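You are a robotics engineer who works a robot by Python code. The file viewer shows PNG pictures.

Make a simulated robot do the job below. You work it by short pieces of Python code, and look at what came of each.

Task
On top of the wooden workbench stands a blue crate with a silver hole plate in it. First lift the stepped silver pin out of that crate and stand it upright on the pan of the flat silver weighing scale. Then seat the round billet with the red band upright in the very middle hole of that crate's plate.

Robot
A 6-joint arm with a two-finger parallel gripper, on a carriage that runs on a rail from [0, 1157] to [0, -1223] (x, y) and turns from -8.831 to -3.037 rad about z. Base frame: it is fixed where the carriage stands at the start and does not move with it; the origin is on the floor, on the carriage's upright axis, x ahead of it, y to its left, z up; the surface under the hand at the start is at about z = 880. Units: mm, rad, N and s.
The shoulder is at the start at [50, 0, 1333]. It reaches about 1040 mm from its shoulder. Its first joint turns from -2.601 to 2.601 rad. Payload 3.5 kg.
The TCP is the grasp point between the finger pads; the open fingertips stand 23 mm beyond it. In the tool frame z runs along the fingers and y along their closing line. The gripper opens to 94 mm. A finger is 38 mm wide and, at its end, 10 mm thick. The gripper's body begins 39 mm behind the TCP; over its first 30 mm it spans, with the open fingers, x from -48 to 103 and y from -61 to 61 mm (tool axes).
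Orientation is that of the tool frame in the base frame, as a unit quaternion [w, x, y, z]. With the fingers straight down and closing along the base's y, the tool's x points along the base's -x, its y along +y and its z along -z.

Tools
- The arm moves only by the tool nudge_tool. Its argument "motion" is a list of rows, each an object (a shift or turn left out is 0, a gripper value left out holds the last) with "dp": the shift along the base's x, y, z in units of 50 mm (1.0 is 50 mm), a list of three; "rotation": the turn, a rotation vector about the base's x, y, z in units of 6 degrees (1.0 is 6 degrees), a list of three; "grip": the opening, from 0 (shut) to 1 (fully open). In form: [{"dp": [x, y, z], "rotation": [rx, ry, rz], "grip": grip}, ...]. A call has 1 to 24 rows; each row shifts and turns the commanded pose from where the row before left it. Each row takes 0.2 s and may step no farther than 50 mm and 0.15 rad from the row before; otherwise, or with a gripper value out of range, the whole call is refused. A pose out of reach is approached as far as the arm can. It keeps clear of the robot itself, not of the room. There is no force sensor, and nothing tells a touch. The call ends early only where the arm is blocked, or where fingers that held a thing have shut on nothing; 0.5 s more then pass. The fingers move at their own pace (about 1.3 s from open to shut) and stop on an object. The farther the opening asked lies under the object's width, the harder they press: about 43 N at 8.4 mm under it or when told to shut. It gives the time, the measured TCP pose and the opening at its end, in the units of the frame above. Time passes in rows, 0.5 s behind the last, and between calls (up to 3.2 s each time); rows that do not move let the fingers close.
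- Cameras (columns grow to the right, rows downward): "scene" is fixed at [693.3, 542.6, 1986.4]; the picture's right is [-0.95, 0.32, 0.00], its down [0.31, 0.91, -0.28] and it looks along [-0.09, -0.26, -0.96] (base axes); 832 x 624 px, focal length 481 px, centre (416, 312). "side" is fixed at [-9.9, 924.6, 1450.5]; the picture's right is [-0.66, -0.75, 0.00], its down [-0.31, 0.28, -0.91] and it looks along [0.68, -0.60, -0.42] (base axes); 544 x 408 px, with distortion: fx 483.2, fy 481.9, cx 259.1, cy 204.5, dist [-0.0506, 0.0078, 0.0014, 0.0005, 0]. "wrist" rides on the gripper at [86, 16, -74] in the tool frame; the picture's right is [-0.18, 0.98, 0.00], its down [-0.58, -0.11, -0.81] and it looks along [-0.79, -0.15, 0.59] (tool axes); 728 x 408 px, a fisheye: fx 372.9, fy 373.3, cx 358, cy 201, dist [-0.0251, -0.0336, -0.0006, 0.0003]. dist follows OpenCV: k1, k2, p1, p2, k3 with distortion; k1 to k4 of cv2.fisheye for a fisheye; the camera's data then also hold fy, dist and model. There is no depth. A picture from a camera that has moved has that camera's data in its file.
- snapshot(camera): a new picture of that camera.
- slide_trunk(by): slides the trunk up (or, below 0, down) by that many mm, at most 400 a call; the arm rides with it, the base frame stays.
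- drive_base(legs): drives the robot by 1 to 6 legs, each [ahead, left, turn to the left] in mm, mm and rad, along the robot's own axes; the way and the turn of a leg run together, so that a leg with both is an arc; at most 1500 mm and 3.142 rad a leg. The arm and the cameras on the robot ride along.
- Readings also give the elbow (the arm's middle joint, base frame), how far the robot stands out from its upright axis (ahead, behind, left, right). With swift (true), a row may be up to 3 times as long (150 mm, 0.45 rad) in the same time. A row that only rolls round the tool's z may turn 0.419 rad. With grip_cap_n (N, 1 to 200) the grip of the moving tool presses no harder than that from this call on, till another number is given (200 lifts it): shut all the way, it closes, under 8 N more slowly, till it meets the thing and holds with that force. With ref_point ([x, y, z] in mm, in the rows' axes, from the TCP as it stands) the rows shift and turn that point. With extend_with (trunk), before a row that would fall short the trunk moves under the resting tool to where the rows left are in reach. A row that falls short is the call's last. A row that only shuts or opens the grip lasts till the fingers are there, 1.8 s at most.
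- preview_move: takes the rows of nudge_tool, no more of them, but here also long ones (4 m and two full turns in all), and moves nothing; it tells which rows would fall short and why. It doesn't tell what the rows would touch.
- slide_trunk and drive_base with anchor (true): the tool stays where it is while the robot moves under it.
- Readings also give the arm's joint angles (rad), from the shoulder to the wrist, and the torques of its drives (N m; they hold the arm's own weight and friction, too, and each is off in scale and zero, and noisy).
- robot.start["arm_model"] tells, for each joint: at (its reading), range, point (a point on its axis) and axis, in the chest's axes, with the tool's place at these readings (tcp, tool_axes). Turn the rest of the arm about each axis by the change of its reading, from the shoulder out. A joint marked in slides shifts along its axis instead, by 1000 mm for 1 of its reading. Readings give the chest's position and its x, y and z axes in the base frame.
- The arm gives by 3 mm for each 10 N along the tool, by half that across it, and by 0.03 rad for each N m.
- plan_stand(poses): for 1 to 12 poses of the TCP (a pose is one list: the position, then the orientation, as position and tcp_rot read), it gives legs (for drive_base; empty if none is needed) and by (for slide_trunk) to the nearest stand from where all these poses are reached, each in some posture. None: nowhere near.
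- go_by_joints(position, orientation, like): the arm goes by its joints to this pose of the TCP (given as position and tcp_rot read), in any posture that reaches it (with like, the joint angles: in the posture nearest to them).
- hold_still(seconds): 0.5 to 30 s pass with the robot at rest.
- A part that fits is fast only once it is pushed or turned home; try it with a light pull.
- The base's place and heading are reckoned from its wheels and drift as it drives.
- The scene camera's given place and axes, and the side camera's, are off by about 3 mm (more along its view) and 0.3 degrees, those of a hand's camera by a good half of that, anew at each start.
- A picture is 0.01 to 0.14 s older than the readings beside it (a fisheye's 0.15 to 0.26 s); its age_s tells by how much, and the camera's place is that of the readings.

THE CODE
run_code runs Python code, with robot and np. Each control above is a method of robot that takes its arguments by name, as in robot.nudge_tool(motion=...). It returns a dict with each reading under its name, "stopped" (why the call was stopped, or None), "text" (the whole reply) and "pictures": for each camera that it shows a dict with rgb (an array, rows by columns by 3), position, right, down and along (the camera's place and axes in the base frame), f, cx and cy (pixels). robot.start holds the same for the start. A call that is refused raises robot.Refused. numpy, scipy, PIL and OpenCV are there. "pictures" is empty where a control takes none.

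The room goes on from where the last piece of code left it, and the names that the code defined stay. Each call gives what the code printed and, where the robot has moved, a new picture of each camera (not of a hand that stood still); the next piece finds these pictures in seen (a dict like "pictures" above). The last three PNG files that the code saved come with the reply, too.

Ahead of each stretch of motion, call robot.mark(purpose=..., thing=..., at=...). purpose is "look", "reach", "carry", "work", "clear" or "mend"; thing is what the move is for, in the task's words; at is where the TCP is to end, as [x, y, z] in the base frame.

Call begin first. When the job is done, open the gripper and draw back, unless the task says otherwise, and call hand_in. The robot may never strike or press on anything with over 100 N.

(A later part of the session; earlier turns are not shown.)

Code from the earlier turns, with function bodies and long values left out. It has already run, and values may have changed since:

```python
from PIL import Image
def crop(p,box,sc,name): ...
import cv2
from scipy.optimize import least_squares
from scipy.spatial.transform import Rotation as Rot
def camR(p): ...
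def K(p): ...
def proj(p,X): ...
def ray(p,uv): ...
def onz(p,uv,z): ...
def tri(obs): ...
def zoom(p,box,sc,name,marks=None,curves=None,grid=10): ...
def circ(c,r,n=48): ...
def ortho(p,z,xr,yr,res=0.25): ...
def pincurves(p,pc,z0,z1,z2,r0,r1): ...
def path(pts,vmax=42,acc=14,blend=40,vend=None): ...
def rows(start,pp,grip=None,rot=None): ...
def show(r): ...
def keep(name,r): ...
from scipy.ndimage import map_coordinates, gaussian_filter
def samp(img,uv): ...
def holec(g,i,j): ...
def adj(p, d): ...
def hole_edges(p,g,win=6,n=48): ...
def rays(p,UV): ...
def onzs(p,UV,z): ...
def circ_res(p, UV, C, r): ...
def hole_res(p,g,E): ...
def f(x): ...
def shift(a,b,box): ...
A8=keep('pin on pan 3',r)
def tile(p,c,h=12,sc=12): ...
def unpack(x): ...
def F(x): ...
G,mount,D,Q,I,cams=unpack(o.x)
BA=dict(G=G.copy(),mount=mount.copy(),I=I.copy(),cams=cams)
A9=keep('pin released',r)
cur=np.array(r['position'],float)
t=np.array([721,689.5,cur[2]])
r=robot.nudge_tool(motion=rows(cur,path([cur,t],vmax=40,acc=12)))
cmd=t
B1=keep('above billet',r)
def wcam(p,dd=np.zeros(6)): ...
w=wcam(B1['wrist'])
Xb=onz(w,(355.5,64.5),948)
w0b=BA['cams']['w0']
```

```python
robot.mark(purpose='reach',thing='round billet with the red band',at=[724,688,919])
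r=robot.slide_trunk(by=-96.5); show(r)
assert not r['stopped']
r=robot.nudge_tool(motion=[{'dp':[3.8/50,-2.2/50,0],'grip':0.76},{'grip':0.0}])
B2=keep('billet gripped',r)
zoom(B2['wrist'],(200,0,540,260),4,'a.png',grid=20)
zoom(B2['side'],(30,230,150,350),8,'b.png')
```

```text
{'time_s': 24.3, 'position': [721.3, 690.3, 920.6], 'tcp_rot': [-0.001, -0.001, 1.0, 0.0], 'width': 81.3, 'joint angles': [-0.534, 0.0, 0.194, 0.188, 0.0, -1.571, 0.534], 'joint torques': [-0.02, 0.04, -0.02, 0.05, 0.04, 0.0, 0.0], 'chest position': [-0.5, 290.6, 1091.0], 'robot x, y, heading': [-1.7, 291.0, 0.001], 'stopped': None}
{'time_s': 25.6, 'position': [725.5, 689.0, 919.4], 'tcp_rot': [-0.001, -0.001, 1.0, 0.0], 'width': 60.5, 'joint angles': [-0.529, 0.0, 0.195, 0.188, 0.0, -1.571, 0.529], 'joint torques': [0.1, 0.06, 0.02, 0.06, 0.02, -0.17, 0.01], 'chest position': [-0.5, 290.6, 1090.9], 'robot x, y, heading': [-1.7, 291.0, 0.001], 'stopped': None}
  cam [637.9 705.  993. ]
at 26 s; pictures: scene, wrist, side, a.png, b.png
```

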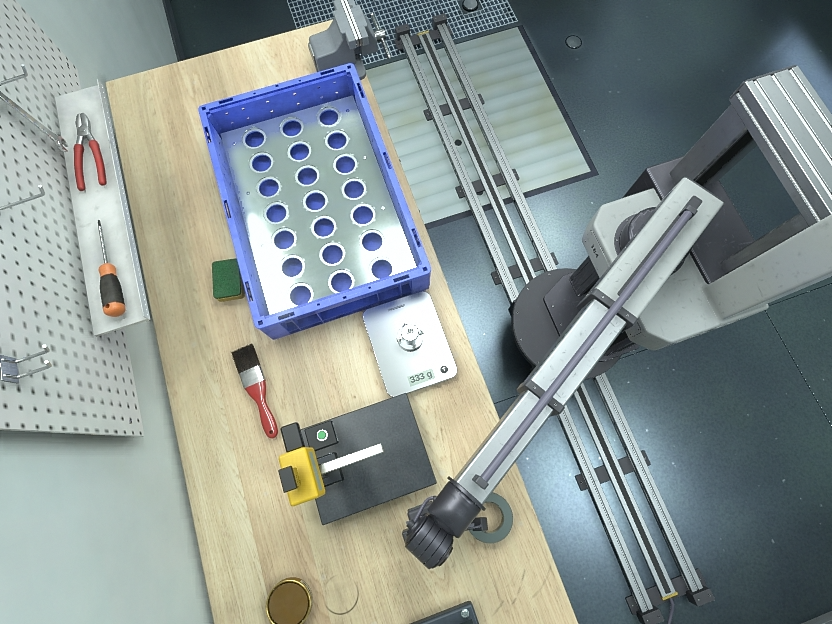

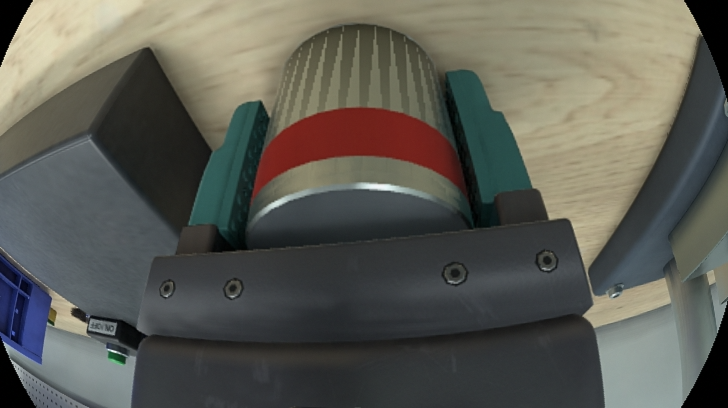

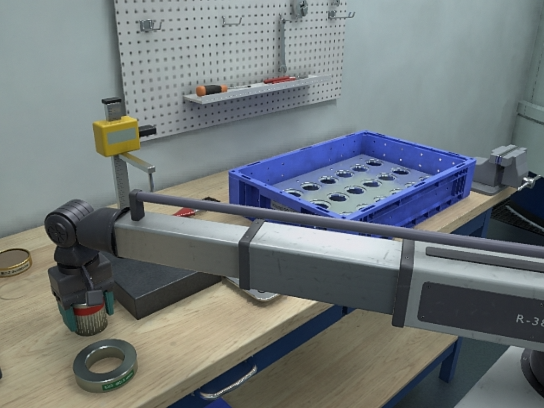

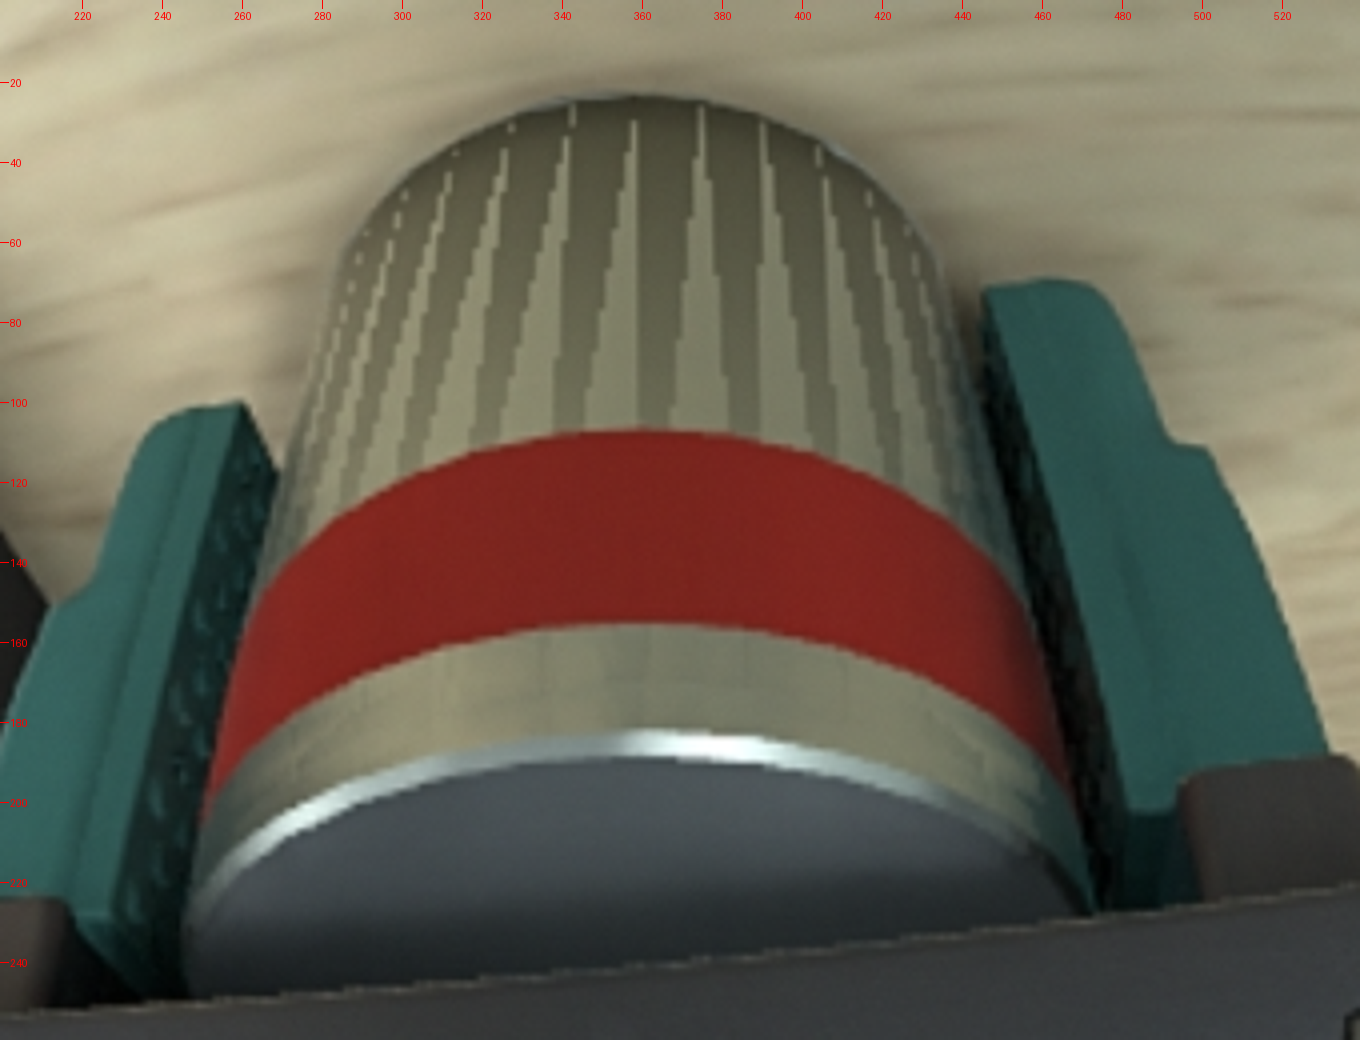

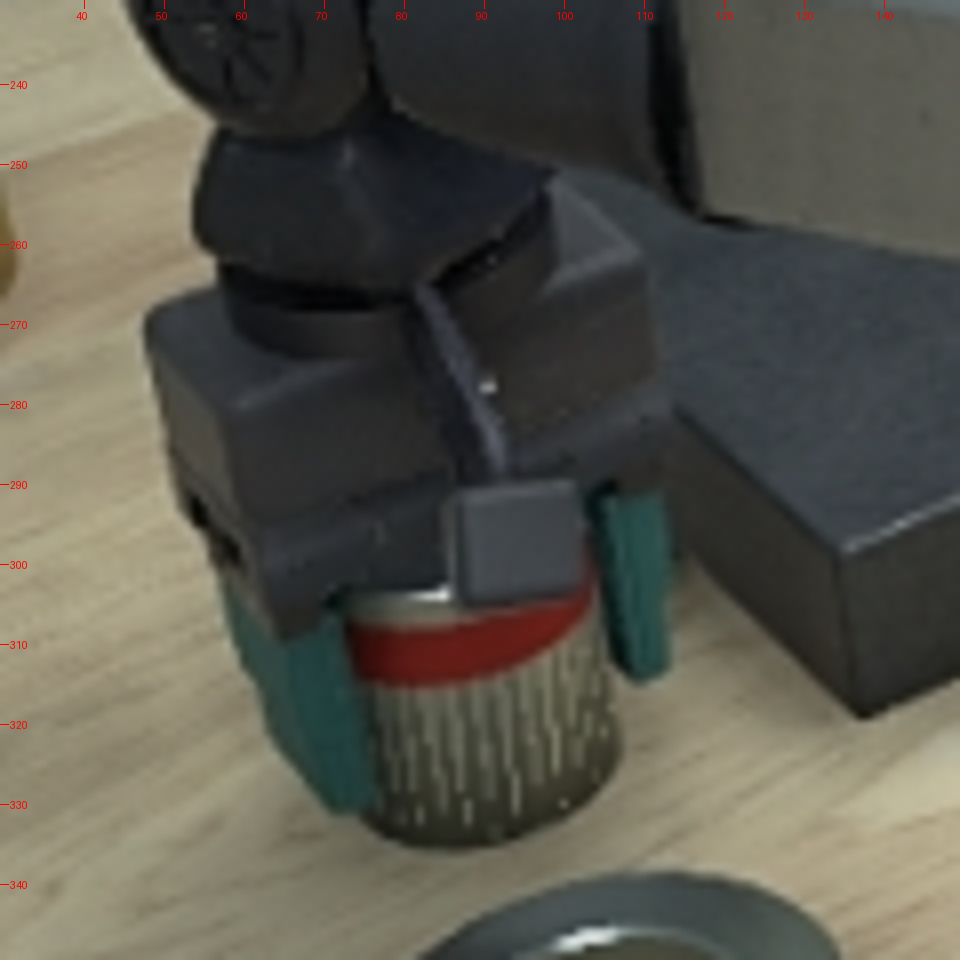

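```python
robot.mark(purpose='carry',thing='round billet with the red band',at=[743,-102,960])
cur=np.array([725.0,688.3,0])
pp=path([cur,(612,600,0),(620,420,0),(743,-102,0)],vmax=46,acc=13,blend=[70,90])
m=rows(cur,pp); print(len(m)); assert len(m)<=24
pv=robot.preview_move(motion=m)['text']; print(pv); assert 'every row' in pv
dmin=min(np.hypot(max(0,abs(750-(x-25))-80),max(0,abs(518-y)-65)) for x,y,_ in pp); print('scriber clearance',dmin); assert dmin>35
r=robot.slide_trunk(by=147); show(r)
assert r['width']>55 and not r['stopped']
s=shift(B2['wrist'],robot.snapshot(camera='wrist')['pictures']['wrist'],(280,100,440,180)); print(s); assert np.abs(s[:2]).max()<5
r=robot.nudge_tool(motion=m)
B3=keep('over hole',r)
```

```text
22
every row is in reach
scriber clearance 64.74658790397504
{'time_s': 27.9, 'position': [726.9, 690.2, 1066.9], 'tcp_rot': [-0.001, -0.001, 1.0, 0.0], 'width': 60.5, 'joint angles': [-0.529, 0.0, 0.195, 0.188, 0.0, -1.571, 0.529], 'joint torques': [0.2, 0.01, -0.3, -0.2, 0.02, -0.06, 0.0], 'chest position': [0.4, 291.4, 1238.9], 'robot x, y, heading': [-1.7, 291.0, 0.001], 'stopped': None}
[0.18 0.06 0.98]
{'time_s': 32.7, 'position': [743.5, -101.7, 1066.8], 'tcp_rot': [-0.001, -0.001, 1.0, 0.0], 'width': 60.5, 'joint angles': [0.518, 0.0, 0.201, 0.195, 0.0, -1.571, -0.518], 'joint torques': [-0.26, 0.02, -0.32, -0.36, -0.09, 0.03, 0.04], 'chest position': [0.4, 290.9, 1239.1], 'robot x, y, heading': [-1.7, 291.0, 0.001], 'stopped': None}
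  cam [ 655.9  -86.6 1140.9]
at 33 s; pictures: scene, wrist, side
```

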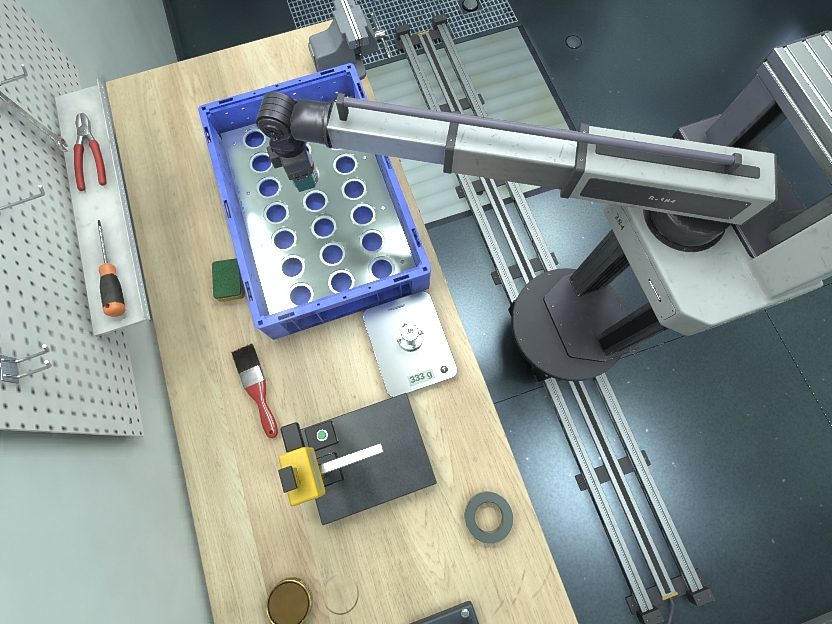

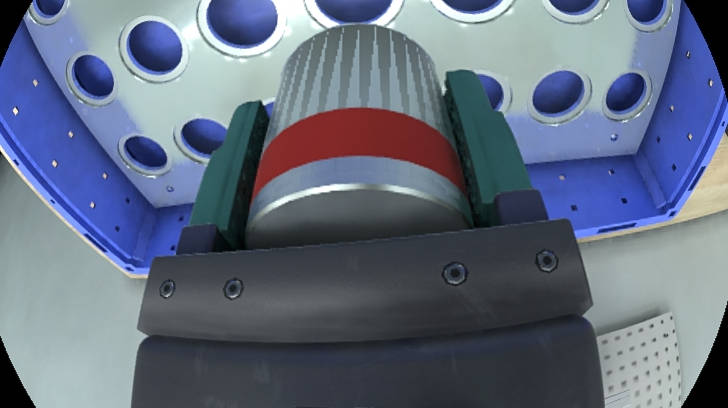

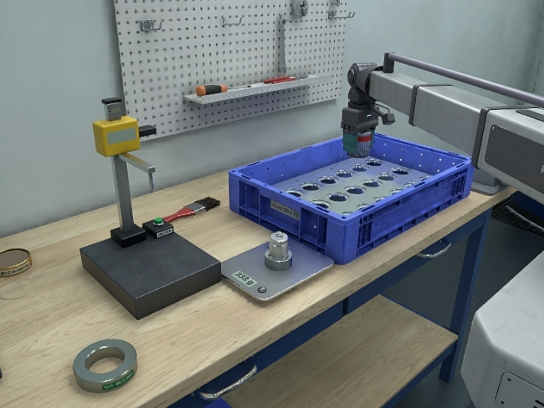

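```python
r=robot.slide_trunk(by=-95); show(r)
r=robot.hold_still(seconds=0.5)
B4=keep('hover',r)
G=BA['G']
def register(p,verbose=True):
    dd=np.zeros(6)
    for win in (6,3):
        E=hole_edges(wcam(p,dd),G,win,n=96)
        o=least_squares(lambda d:np.r_[hole_res(wcam(p,d),G,E)/.5,d[:3]/.004,d[3:]/10],dd,loss='cauchy' if win==3 else 'soft_l1',f_scale=1,x_scale=[.003]*3+[1]*3); dd=o.x
    c=wcam(p,dd)
    if verbose: print('reg',len(E),dd[:3]*1000,dd[3:],c['position'],'res',round(np.median(np.abs(o.fun))*.5,2))
    return c
def arc_edges(c,C,r,chan,sign,angs,win=5):
    # edges along the cylinder's axis direction in the picture
    out=[]
    for a in angs:
        X=C+[r*np.cos(a),r*np.sin(a),0]; u=proj(c,X)[0]
        tg=proj(c,X+[-np.sin(a)*.1,np.cos(a)*.1,0])[0]-u; tg/=np.linalg.norm(tg); nrm=np.array([-tg[1],tg[0]])
        if nrm@(proj(c,X+[0,0,1])[0]-u)<0: nrm=-nrm
        ss=np.arange(-win,win,.05); v=np.mean([samp(chan,u+k*tg+ss[:,None]*nrm) for k in (-1,0,1)],axis=0)
        dv=sign*np.gradient(gaussian_filter(v,14)); k=np.argmax(dv)
        if 5<k<len(ss)-5: out.append(u+ss[k]*nrm)
    return np.array(out)
def billet_fit(c,bottom_from=None):
    rgb=c['rgb'].astype(float); Gc=rgb[...,1]; pos=c['position']
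    ax=pos[:2]+[86,-15]; a0=np.arctan2(15,-86); angs=a0+np.linspace(-1.05,1.05,60)
    zs=[]
    for v in (23,106.5,155):
        d_=ray(c,(360,v)); zs.append(pos[2]+d_[2]/np.hypot(*d_[:2])*(np.hypot(86,15)-30))
    x=np.r_[ax,zs]
    cb=dict(c); 
    Gb=(bottom_from['rgb'] if bottom_from else c['rgb']).astype(float)[...,0]
    for it in range(2):
        Ed=[arc_edges(c,np.r_[x[:2],x[2]],30,Gb,-1,angs),arc_edges(c,np.r_[x[:2],x[3]],30,Gc,-1,angs),arc_edges(c,np.r_[x[:2],x[4]],30,Gc,1,angs)]
        o=least_squares(lambda x:np.concatenate([circ_res(c,E,np.r_[x[:2],x[2+k]],30) for k,E in enumerate(Ed)]),x,loss='soft_l1',f_scale=.4); x=o.x
    print('billet',x,'rel',x-pos[[0,1,2,2,2]],'res',round(np.median(np.abs(o.fun)),2))
    for k,E in enumerate(Ed):
        o=least_squares(lambda y:circ_res(c,E,y,30),np.r_[x[:2],x[2+k]],loss='soft_l1',f_scale=.4); print('   arc',k,o.x-pos,round(np.median(np.abs(o.fun)),2))
    return x
c3=register(B3['wrist']); c4=register(B4['wrist'])
x2=billet_fit(wcam(B2['wrist'])); x3=billet_fit(c3); x4=billet_fit(c4)
print('hole',G[:2],G[5])
hc=holec(G,0,0)
zoom(c4,(250,0,470,120),6,'a.png',curves=[proj(c4,circ(hc+[0,0,3],31,96))])
```

```text
{'time_s': 34.4, 'position': [743.5, -100.2, 972.7], 'tcp_rot': [-0.001, -0.001, 1.0, 0.0], 'width': 60.5, 'joint angles': [0.518, 0.0, 0.201, 0.195, 0.0, -1.571, -0.518], 'joint torques': [-0.16, 0.02, 0.06, -0.39, -0.02, -0.04, 0.01], 'chest position': [-0.4, 290.1, 1144.0], 'robot x, y, heading': [-1.7, 291.0, 0.001], 'stopped': None}
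{'time_s': 34.9, 'position': [743.5, -100.2, 972.7], 'tcp_rot': [-0.001, -0.001, 1.0, 0.0], 'width': 60.5, 'joint angles': [0.518, 0.0, 0.201, 0.195, 0.0, -1.571, -0.518], 'joint torques': [0.0, 0.05, 0.1, 0.24, -0.01, -0.07, 0.0], 'chest position': [-0.5, 290.0, 1143.9], 'robot x, y, heading': [-1.7, 291.0, 0.001], 'stopped': None}
  cam [ 656.2  -85.9 1046.3]
reg 609 [-1.17 -0.87 -1.4 ] [0.49 3.48 0.02] [ 656.39  -83.12 1140.92] res 0.15
reg 557 [-0.77  0.85  0.42] [ 0.98  1.75 -0.8 ] [ 657.18  -84.15 1045.5 ] res 0.27
billet [722.69 690.15 880.1  924.81 940.49] rel [  84.79  -14.85 -112.9   -68.19  -52.51] res 0.14
   arc 0 [  84.79  -14.86 -112.9 ] 0.14
   arc 1 [ 84.97 -14.86 -68.43] 0.14
   arc 2 [ 84.59 -14.84 -52.3 ] 0.13
billet [ 741.09  -97.82 1028.08 1072.88 1088.54] rel [  84.7   -14.69 -112.84  -68.04  -52.38] res 0.21
   arc 0 [  83.81  -14.4  -110.78] 0.24
   arc 1 [ 85.03 -14.76 -68.48] 0.13
   arc 2 [ 84.65 -14.73 -52.34] 0.17
billet [741.97 -99.15 929.53 977.19 992.89] rel [  84.79  -15.   -115.96  -68.31  -52.61] res 0.22
   arc 0 [  88.02  -16.38 -122.9 ] 1.31
   arc 1 [ 84.94 -15.02 -68.51] 0.16
   arc 2 [ 84.54 -14.94 -52.35] 0.18
hole [ 741.3  -100.89] 919.5606207424761
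at 35 s; pictures: scene, wrist, side, a.png
```

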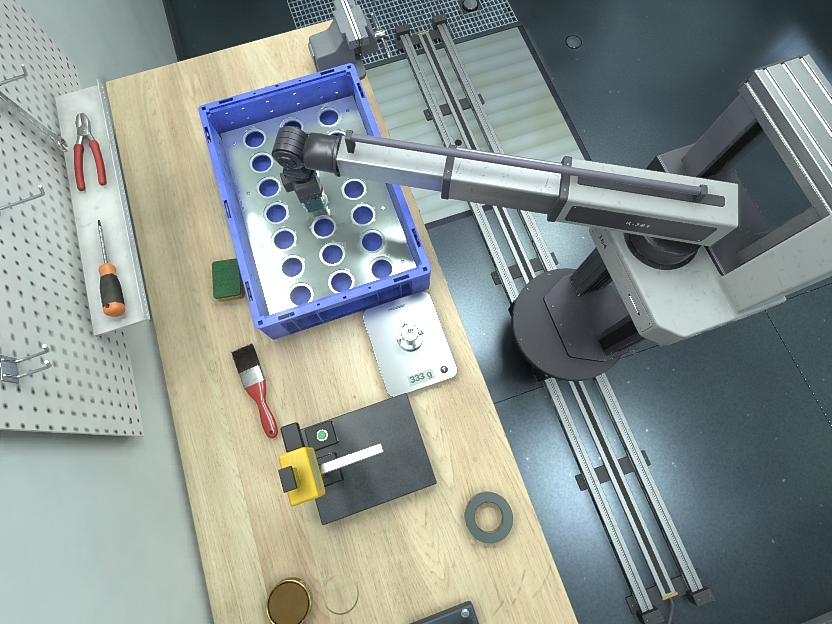

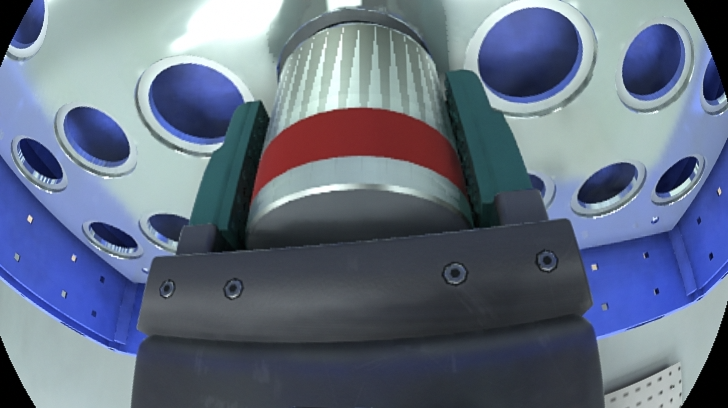

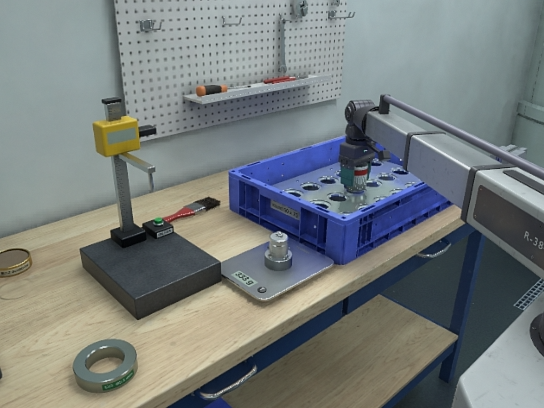

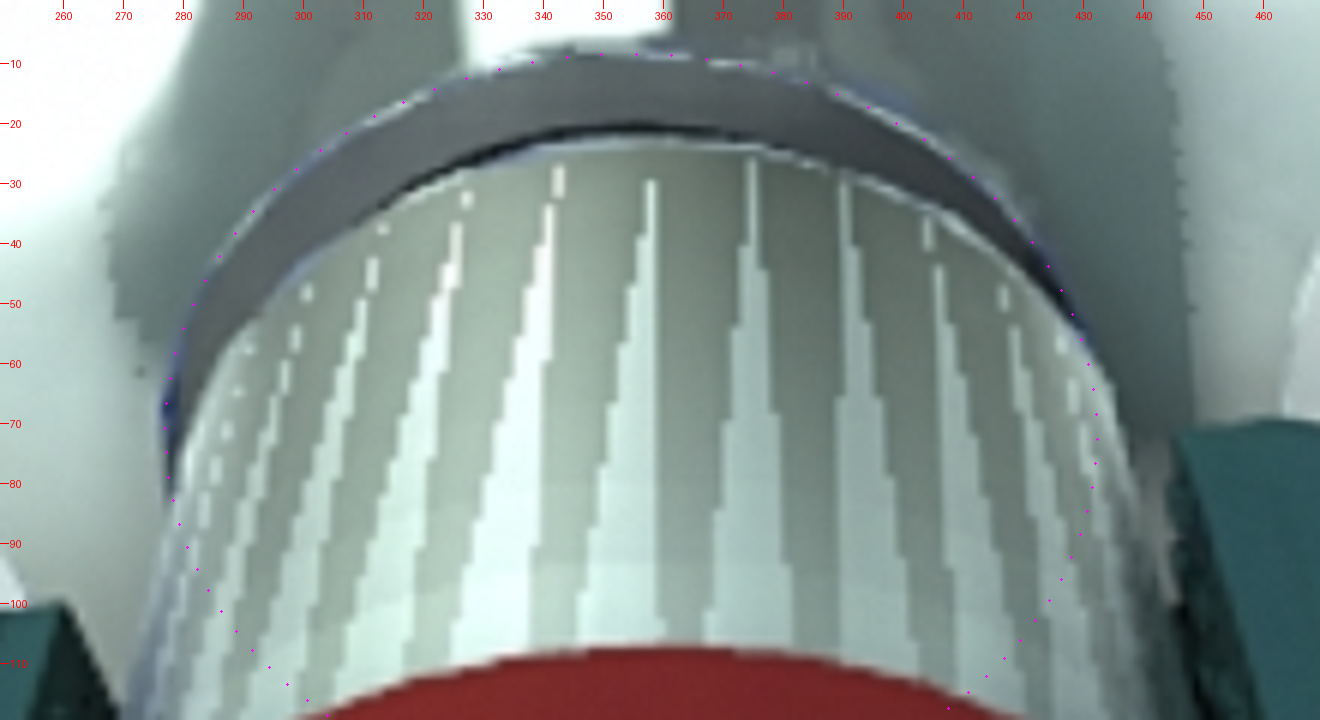

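```python
def rad_edges(c,C,r,chan,sign,angs,win=3,sm=10):
    out=[]
    for a in angs:
        X=C+[r*np.cos(a),r*np.sin(a),0]; u=proj(c,X)[0]
        tg=proj(c,X+[-np.sin(a)*.1,np.cos(a)*.1,0])[0]-u; tg/=np.linalg.norm(tg); nrm=np.array([-tg[1],tg[0]])
        if nrm@(proj(c,X+[np.cos(a),np.sin(a),0])[0]-u)<0: nrm=-nrm
        ss=np.arange(-win,win,.05); v=np.mean([samp(chan,u+k*tg+ss[:,None]*nrm) for k in (-1,0,1)],axis=0)
        if np.isnan(v).any(): continue
        dv=np.gradient(gaussian_filter(v,sm)); dv=np.abs(dv) if sign==0 else sign*dv; k=np.argmax(dv)
        if 5<k<len(ss)-5: out.append(u+ss[k]*nrm)
    return np.array(out)
b1=wcam(B1['wrist']); b2=wcam(B2['wrist'])
# same orientation for both (mean of readings)
Rm=Rot.from_matrix([camR(b1),camR(b2),camR(wcam(B3['wrist'])),camR(wcam(B4['wrist']))]).mean().as_matrix()
for b in (b1,b2): b['right'],b['down'],b['along']=Rm; b['position']=np.zeros(3)
lum=lambda c:c['rgb'].astype(float)@[.3,.59,.11]
a0=np.arctan2(15,-86)
xb=billet_fit(b2)
# top-face edge in B2, in the scale r=30
C=np.r_[xb[:2],-44.8]; rt=29.3
for it in range(3):
    E2=rad_edges(b2,C,rt,lum(b2),1,a0+np.linspace(-1.1,1.1,60),win=5 if it==0 else 3)
    o=least_squares(lambda y:circ_res(b2,E2,np.r_[xb[:2],y[0]],y[1]),[C[2],rt],loss='soft_l1',f_scale=.3); C[2],rt=o.x
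print('B2 top',C,rt,np.median(np.abs(o.fun)))
C1=onz(b1,(355.5,64.5),-140.5)
for it in range(3):
    Ea=rad_edges(b1,C1,rt,lum(b1),1,a0+np.linspace(-.8,.7,40)); Eb=rad_edges(b1,C1,rt,b1['rgb'].astype(float)[...,0],1,a0+np.pi+np.linspace(-.6,.8,40))
    E1=np.vstack([Ea,Eb])
    o=least_squares(lambda y:circ_res(b1,E1,y,rt),C1,loss='soft_l1',f_scale=.3); C1=o.x
print('B1 top',C1,np.median(np.abs(o.fun)),proj(b1,C1))
print('dz',C[2]-C1[2],'-> diameter',60*96.5/(C[2]-C1[2]),'dx,dy',C1[:2]-C[:2])
zoom(b1,(280,0,430,120),9,'a.png',curves=[proj(b1,circ(C1,rt,72)),proj(b1,circ(C1-[0,0,30-rt],30,72)),proj(b1,circ(C1+[0,0,xb[4]-C[2]],30,72))])
zoom(b2,(235,140,485,255),6,'b.png',curves=[proj(b2,circ(C,rt,96)),proj(b2,circ(C-[0,0,30-rt],30,96))])
h1=holec(G,0,1)
zoom(c4,(458,0,603,122),9,'c.png',curves=[proj(c4,circ(h1,G[6],72)),proj(c4,circ(h1,31,72)),proj(c4,circ(h1+[0,0,3],31,72))])
```

```text
billet [  84.76  -14.88 -112.94  -68.2   -52.52] rel [  84.76  -14.88 -112.94  -68.2   -52.52] res 0.13
   arc 0 [  84.75  -14.9  -112.92] 0.14
   arc 1 [ 84.95 -14.88 -68.45] 0.14
   arc 2 [ 84.56 -14.86 -52.32] 0.13
B2 top [ 84.76 -14.88 -44.56] 29.06051206563245 0.17605527874535506
B1 top [  87.93  -16.84 -138.51] 0.19907979065453593 [[355.59  64.73]]
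dz 93.94623378145496 -> diameter 61.630996442807366 dx,dy [ 3.17 -1.96]
at 35 s; pictures: a.png, b.png, c.png
```

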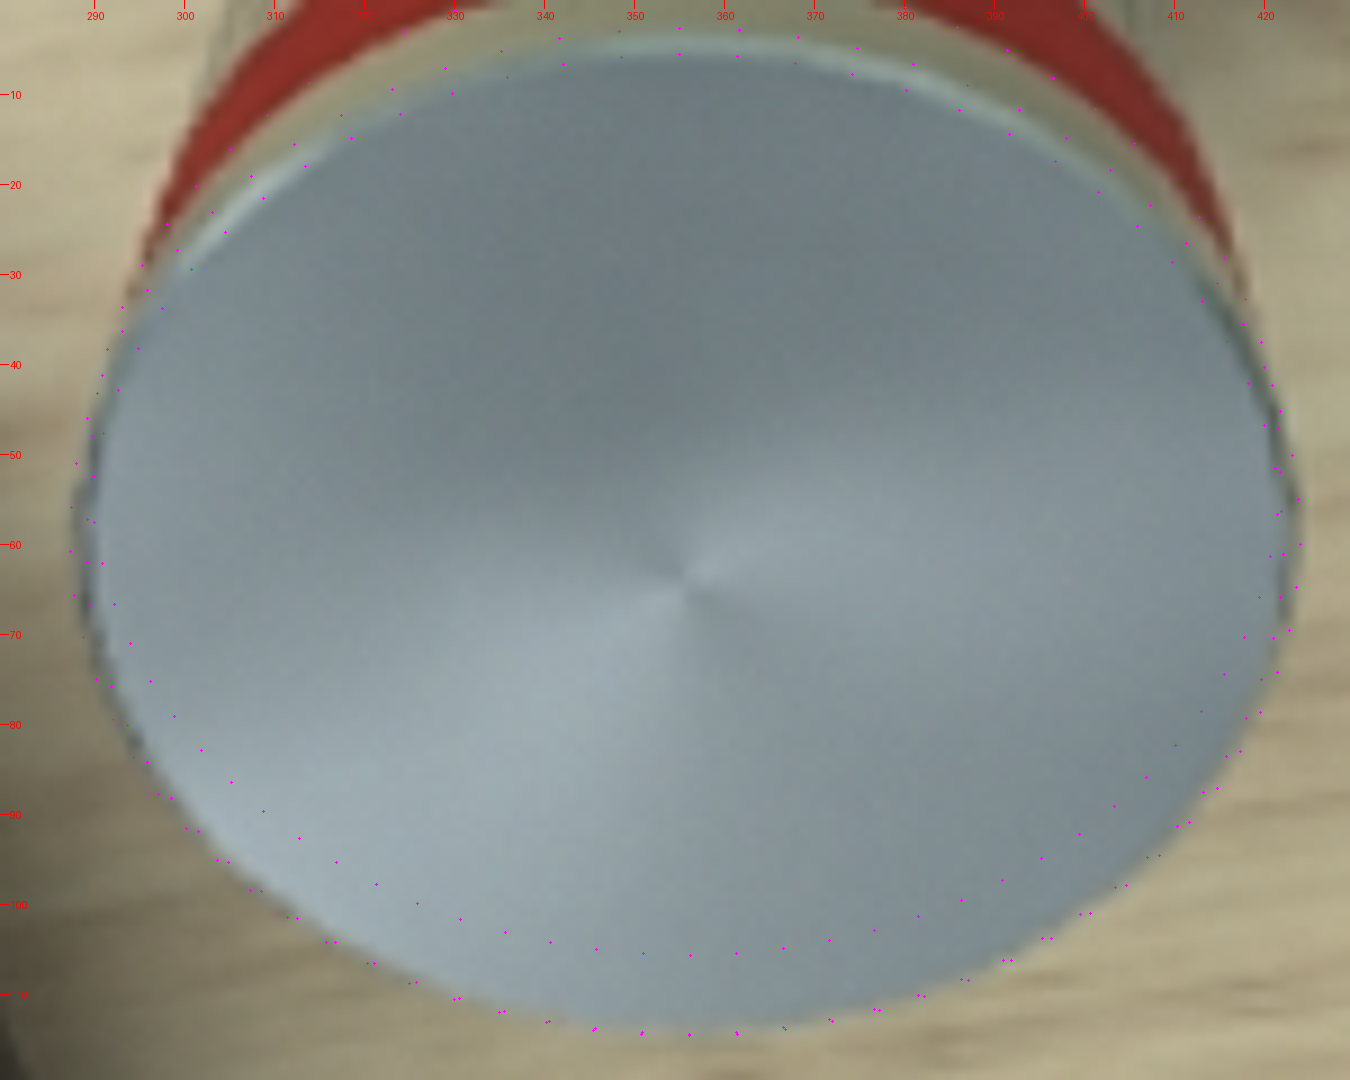

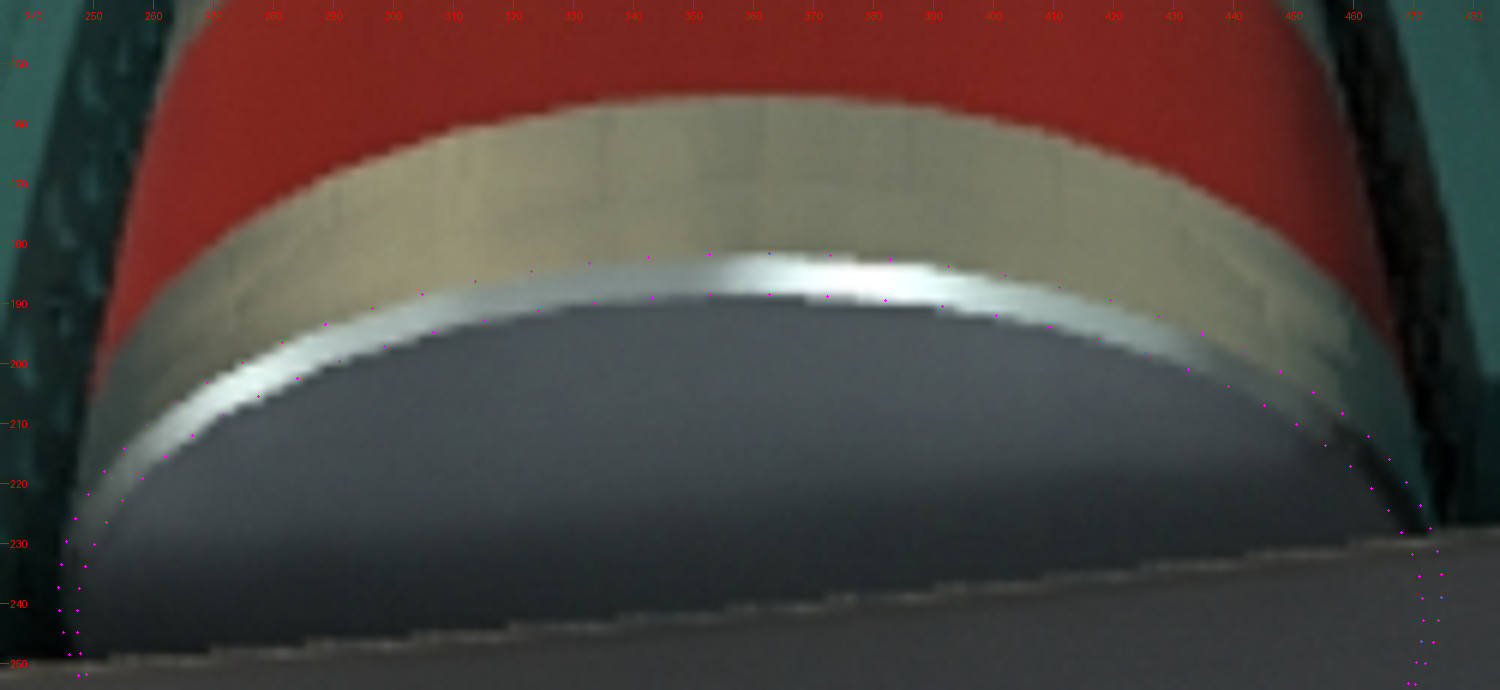

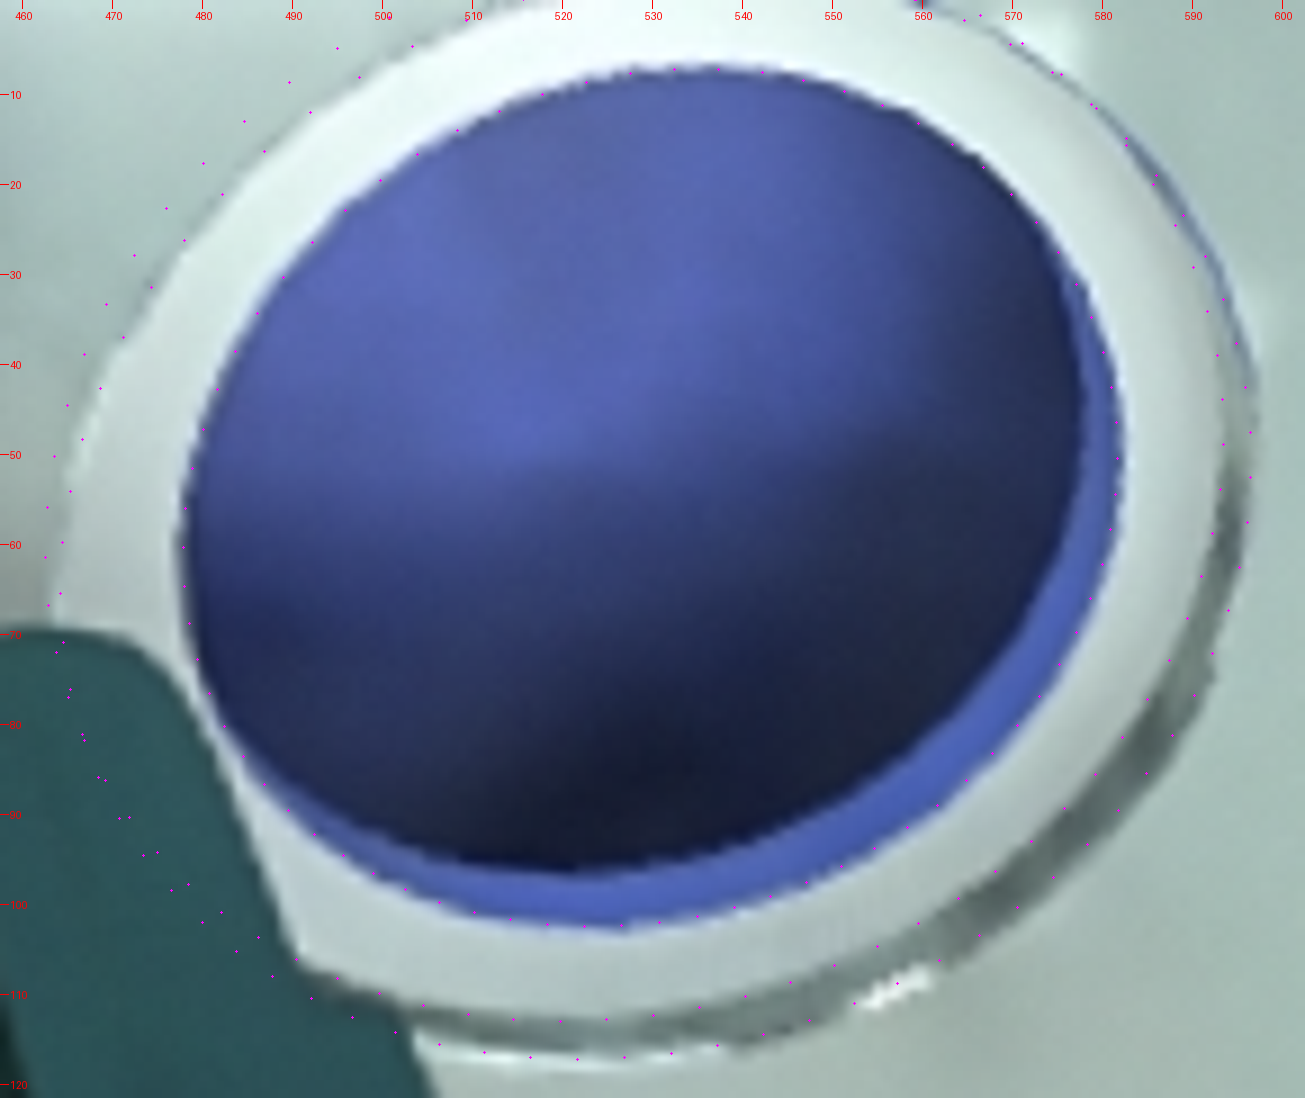

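```python
cs,ci=BA['cams']['sc'],BA['cams']['si']
Cb=np.array([721.84,689.1,948.09])
# scene: top face by colour
im=cs['rgb'].astype(float); ch=im[...,0]-im[...,2]
E=rad_edges(cs,Cb,30,ch,1,np.linspace(-.2,np.pi+.2,50),win=2.5)
o=least_squares(lambda y:circ_res(cs,E,np.r_[y[:2],Cb[2]],y[2]),np.r_[Cb[:2],30],loss='soft_l1',f_scale=.2); print('scene top r',o.x)
# side / wrist0: red band's outline width
for nm,c in (('side',ci),('w0',BA['cams']['w0'])):
    im=c['rgb'].astype(float); v=Cb[:2]-c['position'][:2]; v/=np.linalg.norm(v); nrm=np.array([-v[1],v[0],0])
    ss=np.arange(-40,40,.1)
    for z in (928,932,936):
        pr=samp(im[...,1],proj(c,np.r_[Cb[:2],z]+ss[:,None]*nrm)); dv=np.gradient(gaussian_filter(pr,7))
        l=ss[np.argmin(dv[:130])]; rr=ss[670+np.argmax(dv[670:])]; print(nm,z,round(l,1),round(rr,1),round(rr-l,1))
# bench height from wood grain in B1 and B2 (ortho correlation)
def orth(c,z,xs,ys):
    Y,X=np.meshgrid(ys,xs); uv=proj(c,np.c_[X.ravel(),Y.ravel(),np.full(X.size,z)]); v=samp(lum(c),uv).reshape(X.shape); return v
b1p=dict(b1); b2p=dict(b2)
def hp(v): v=np.nan_to_num(v,nan=np.nanmean(v)); return gaussian_filter(v,1.2)-gaussian_filter(v,6)
xs=np.arange(20,260,.5); ys=np.arange(-90,140,.5)
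b1p['position']=np.array([-3.2,1.9,96.5])
Image.fromarray(np.nan_to_num(np.hstack([orth(b1p,-116,xs,ys),orth(b2p,-116,xs,ys)])).astype(np.uint8)).resize((1380,720)).save('a.png')
print('gr2',tri([(b1p,np.array((192.5,4.))),(b2p,np.array((90.7,136.)))]))
Image.fromarray(np.hstack([tile(b1,(192.5,12.)),tile(b2,(90.7,136.))])).save('b.png')
zoom(ci,(60,278,115,342),16,'c.png',curves=[proj(ci,circ(np.r_[Cb[:2],z],r_)) for z,r_ in ((948.1,29.7),(878.5,30.6))])
```

```text
scene top r [721.9  689.08  30.1 ]
side 928 -29.8 30.0 59.8
side 932 -30.3 30.5 60.8
side 936 -30.7 31.3 62.0
w0 928 -30.4 30.0 60.4
w0 932 -30.6 29.9 60.5
w0 936 -30.6 30.8 61.4
gr2 (array([ 43.18, -87.47, -65.84]), [array([-0.4, -0.3]), array([0.6, 0.5])])
at 35 s; pictures: a.png, b.png, c.png
```

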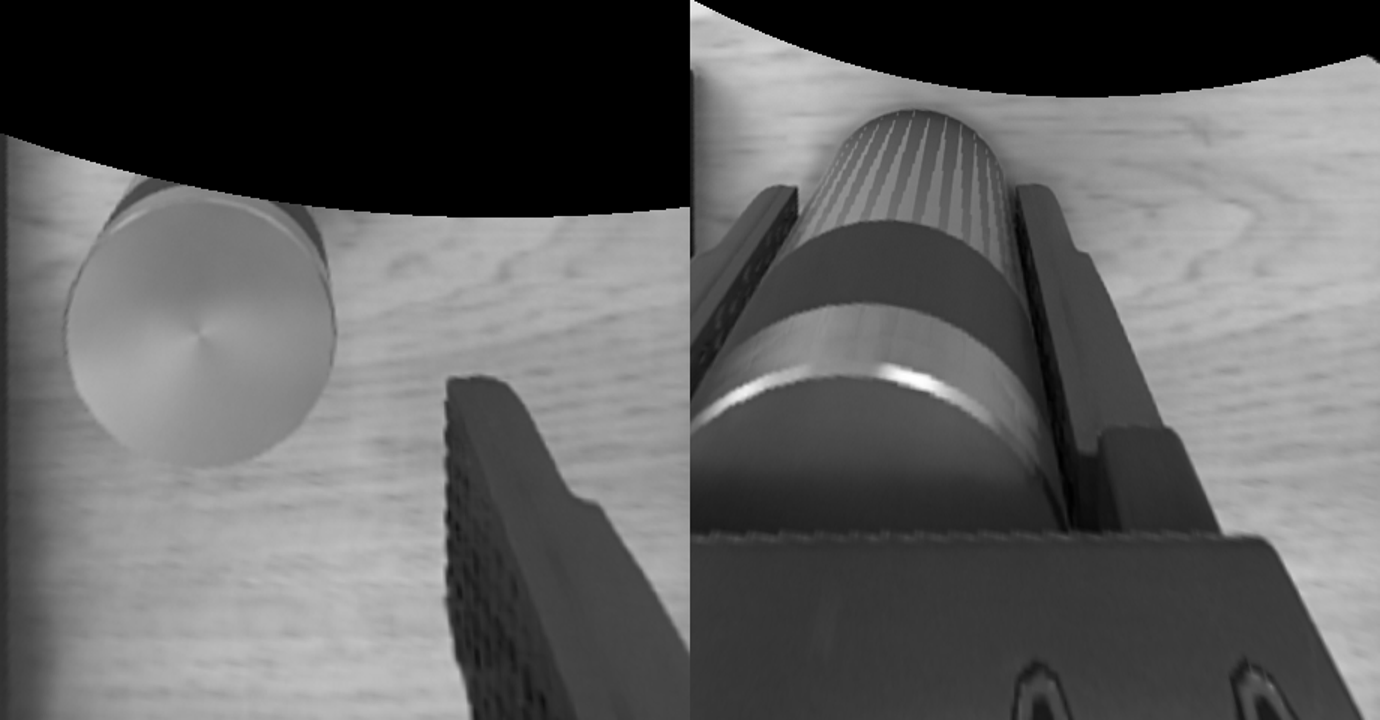

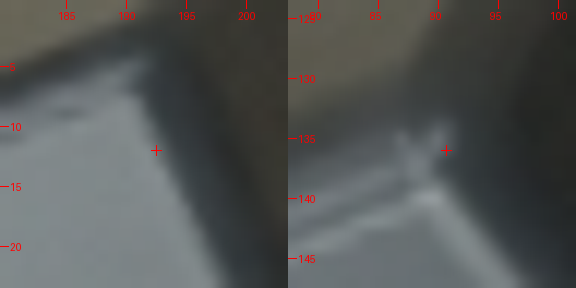

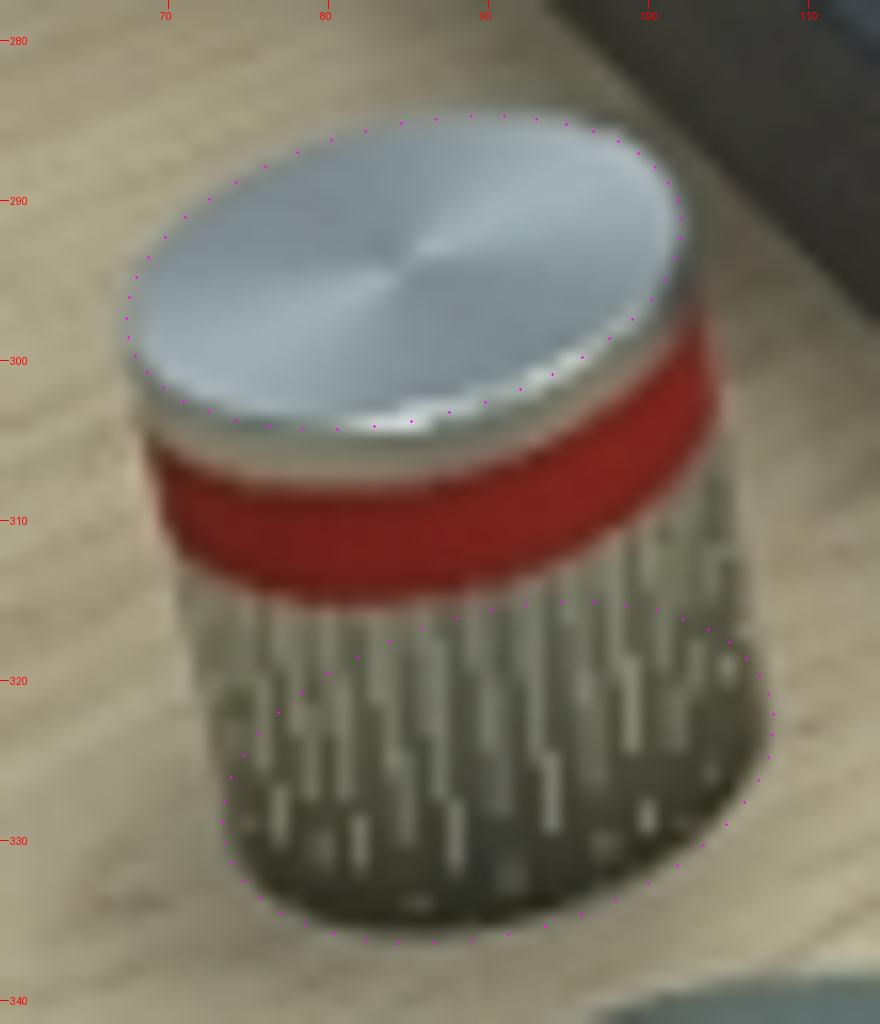

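```python
def polymask(polys):
    m=np.zeros((408,728),np.uint8)
    for p_ in polys: cv2.fillPoly(m,[np.array(p_,np.int32)],1)
    return m.astype(float)
M1=polymask([[(245,3),(283,3),(280,70),(310,115),(360,124),(410,110),(434,60),(425,3),(595,3),(585,90),(565,150),(520,70),(470,60),(466,160),(480,220),(330,232),(330,205)]])
M2=polymask([[(60,3),(670,3),(690,35),(660,130),(620,215),(580,250),(570,212),(540,180),(505,100),(475,62),(440,55),(400,20),(350,15),(300,32),(272,65),(262,92),(230,100),(210,135),(155,38),(60,80)]])
def hpm(c,M,s1,s2):
    L=np.log(lum(c)+1); 
    return L
xs=np.arange(20,330,.5); ys=np.arange(-90,135,.5)
Yg,Xg=np.meshgrid(ys,xs)
def orthm(c,M,z):
    uv=proj(c,np.c_[Xg.ravel(),Yg.ravel(),np.full(Xg.size,z)]); v=np.nan_to_num(samp(np.log(lum(c)+1),uv)).reshape(Xg.shape); m=np.nan_to_num(samp(M,uv)).reshape(Xg.shape)>.99
    mf=m.astype(float); bl=lambda s:gaussian_filter(v*mf,s)/np.maximum(gaussian_filter(mf,s),1e-3)
    return (bl(1.2)-bl(8))*mf,m
o1,m1=orthm(b1p,M1,-115); o2,m2=orthm(b2p,M2,-115)
pairs=[]
h=16;sr=10
for i in range(h+sr,len(xs)-h-sr,12):
    for j in range(h+sr,len(ys)-h-sr,12):
        if m1[i-h:i+h,j-h:j+h].all() and m2[i-h-3:i+h+3,j-h-3:j+h+3].all():
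            R_=cv2.matchTemplate(o2[i-h-sr:i+h+sr,j-h-sr:j+h+sr].astype(np.float32),o1[i-h:i+h,j-h:j+h].astype(np.float32),cv2.TM_CCOEFF_NORMED)
            a,b=np.unravel_index(R_.argmax(),R_.shape)
            if R_.max()>.75 and 0<a<2*sr and 0<b<2*sr:
                da=.5*(R_[a-1,b]-R_[a+1,b])/(R_[a-1,b]-2*R_[a,b]+R_[a+1,b]); db=.5*(R_[a,b-1]-R_[a,b+1])/(R_[a,b-1]-2*R_[a,b]+R_[a,b+1])
                dx,dy=(a+da-sr)*.5,(b+db-sr)*.5
                pairs.append(np.r_[proj(b1p,(xs[i],ys[j],-115))[0],proj(b2p,(xs[i]+dx,ys[j]+dy,-115))[0],xs[i],ys[j],dx,dy,R_.max()])
pairs=np.array(pairs); print(len(pairs)); print(pairs[::max(1,len(pairs)//25),4:])
def fw(x):
    c1=adj(b1p,np.r_[x[3:6],x[0],x[1],0]); return np.r_[(proj(c1,onzs(b2p,pairs[:,2:4],x[2]))-pairs[:,:2]).ravel()/.4,x[3:6]/.001,x[:2]/1.5]
o=least_squares(fw,[0,0,-115,0,0,0],loss='soft_l1',x_scale=[1,1,1,.001,.001,.001]); print(o.x[:3],o.x[3:]*1000,np.median(np.abs(o.fun))*.4,np.sqrt(np.diag(np.linalg.inv(o.jac.T@o.jac)))[:3])
Image.fromarray(np.clip(128+1500*np.hstack([o1,o2]),0,255).astype(np.uint8)).save('a.png')
```

```text
72
[[105.    61.    -0.77  -0.49   0.91]
 [105.    73.    -0.87  -0.47   0.98]
 [105.    85.    -0.88  -0.48   0.99]
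 [105.    97.    -0.82  -0.43   0.98]
 [105.   109.    -0.79  -0.59   0.98]
 [105.   121.    -0.74  -0.77   0.96]
 [111.    73.    -0.92  -0.46   0.98]
 [111.    85.    -0.86  -0.41   0.99]
 [111.    97.    -0.82  -0.42   0.98]
 [111.   109.    -0.82  -0.48   0.98]
 [111.   121.    -0.83  -0.3    0.98]
 [117.    73.    -0.91  -0.49   0.99]
 [117.    85.    -0.89  -0.42   0.99]
 [117.    97.    -0.83  -0.45   0.98]
 [117.   109.    -0.82  -0.36   0.98]
 [117.   121.    -0.83  -0.32   0.98]
 [123.    79.    -0.9   -0.46   0.98]
 [123.    91.    -0.87  -0.4    0.98]
 [123.   103.    -0.86  -0.34   0.99]
 [123.   115.    -0.84  -0.34   0.99]
 [129.    73.    -0.93  -0.53   0.98]
 [129.    85.    -0.91  -0.4    0.99]
 [129.    97.    -0.89  -0.39   0.99]
 [129.   109.    -0.85  -0.34   0.99]
 [129.   121.    -0.86  -0.49   0.98]
 [135.    85.    -0.93  -0.5    0.99]
 [135.    97.    -0.91  -0.5    0.99]
 [135.   109.    -0.85  -0.45   0.98]
 [135.   121.    -0.93  -0.41   0.97]
 [141.   109.    -0.87  -0.55   0.97]
 [141.   121.    -0.87  -0.48   0.98]
 [147.   115.    -0.91  -0.54   0.98]
 [153.   109.    -0.93  -0.68   0.97]
 [153.   121.    -0.91  -0.58   0.99]
 [159.   121.    -0.94  -0.64   0.99]
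 [165.   121.    -0.97  -0.7    0.99]]
[  -0.69   -0.31 -115.27] [-0.31  0.29 -0.2 ] 0.043483340093814604 [0.29 0.28 0.55]
at 35 s; pictures: a.png
```

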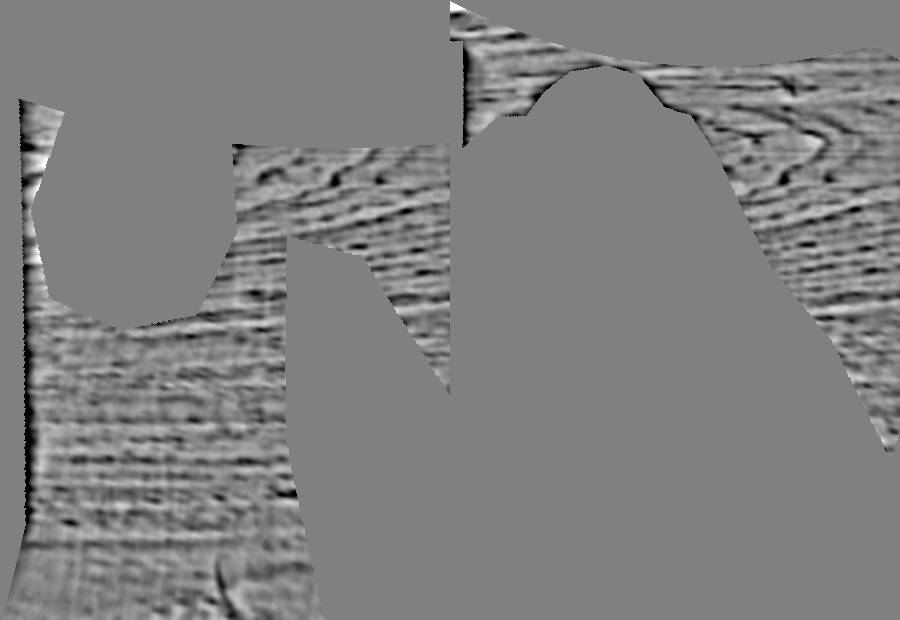

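```python
SCL=1.016
def status(A):
    c=register(A['wrist']); Gc=c['rgb'].astype(float)[...,1]; pos=c['position']
    angs=a0+np.linspace(-1.05,1.05,60); x=np.r_[pos[:2]+[84.78,-14.95],pos[2]-68.2,pos[2]-52.5]
    for it in range(2):
        Ed=[arc_edges(c,np.r_[x[:2],x[2]],30,Gc,-1,angs),arc_edges(c,np.r_[x[:2],x[3]],30,Gc,1,angs)]
        o=least_squares(lambda x:np.concatenate([circ_res(c,E,np.r_[x[:2],x[2+k]],30) for k,E in enumerate(Ed)]),x,loss='soft_l1',f_scale=.4); x=o.x
    rel=x-pos[[0,1,2,2]]; ax=pos[:2]+rel[:2]*SCL; foot=pos[2]-115.5+SCL*((rel[2]+rel[3])/2+60.36)
    print('rel',rel,'axis-hole',ax-G[:2],'foot over ledge',round(foot-G[5],2)); return c,ax-G[:2],foot-G[5]
_,e,hgt=status(B4)
robot.mark(purpose='carry',thing='round billet with the red band',at=[741.5,-102.5,961])
r=robot.nudge_tool(motion=[{'dp':[-e[0]/50,-e[1]/50,0]},{'dp':[0,0,0]}])
B5=keep('aligned',r)
c5,e,hgt=status(B5)
zoom(c5,(250,0,470,120),6,'a.png',curves=[proj(c5,circ(hc+[0,0,3],31,96))])
```

```text
reg 557 [-0.77  0.85  0.42] [ 0.98  1.75 -0.8 ] [ 657.18  -84.15 1045.5 ] res 0.27
rel [ 84.75 -14.98 -68.26 -52.57] axis-hole [1.99 1.52] foot over ledge 10.38
{'time_s': 36.1, 'position': [741.5, -103.0, 971.9], 'tcp_rot': [-0.001, -0.001, 1.0, 0.0], 'width': 60.5, 'joint angles': [0.522, 0.0, 0.201, 0.195, 0.0, -1.571, -0.522], 'joint torques': [0.29, 0.04, 0.15, 0.17, 0.02, -0.04, 0.0], 'chest position': [-0.2, 290.0, 1144.2], 'robot x, y, heading': [-1.7, 291.0, 0.001], 'stopped': None}
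  cam [ 654.9  -87.5 1046.6]
reg 523 [-1.25  3.16  2.29] [ 0.09  2.09 -0.53] [ 654.99  -85.41 1046.07] res 0.27
rel [ 84.75 -15.03 -68.24 -52.55] axis-hole [-0.2  0.2] foot over ledge 10.97
at 36 s; pictures: scene, wrist, side, a.png
```

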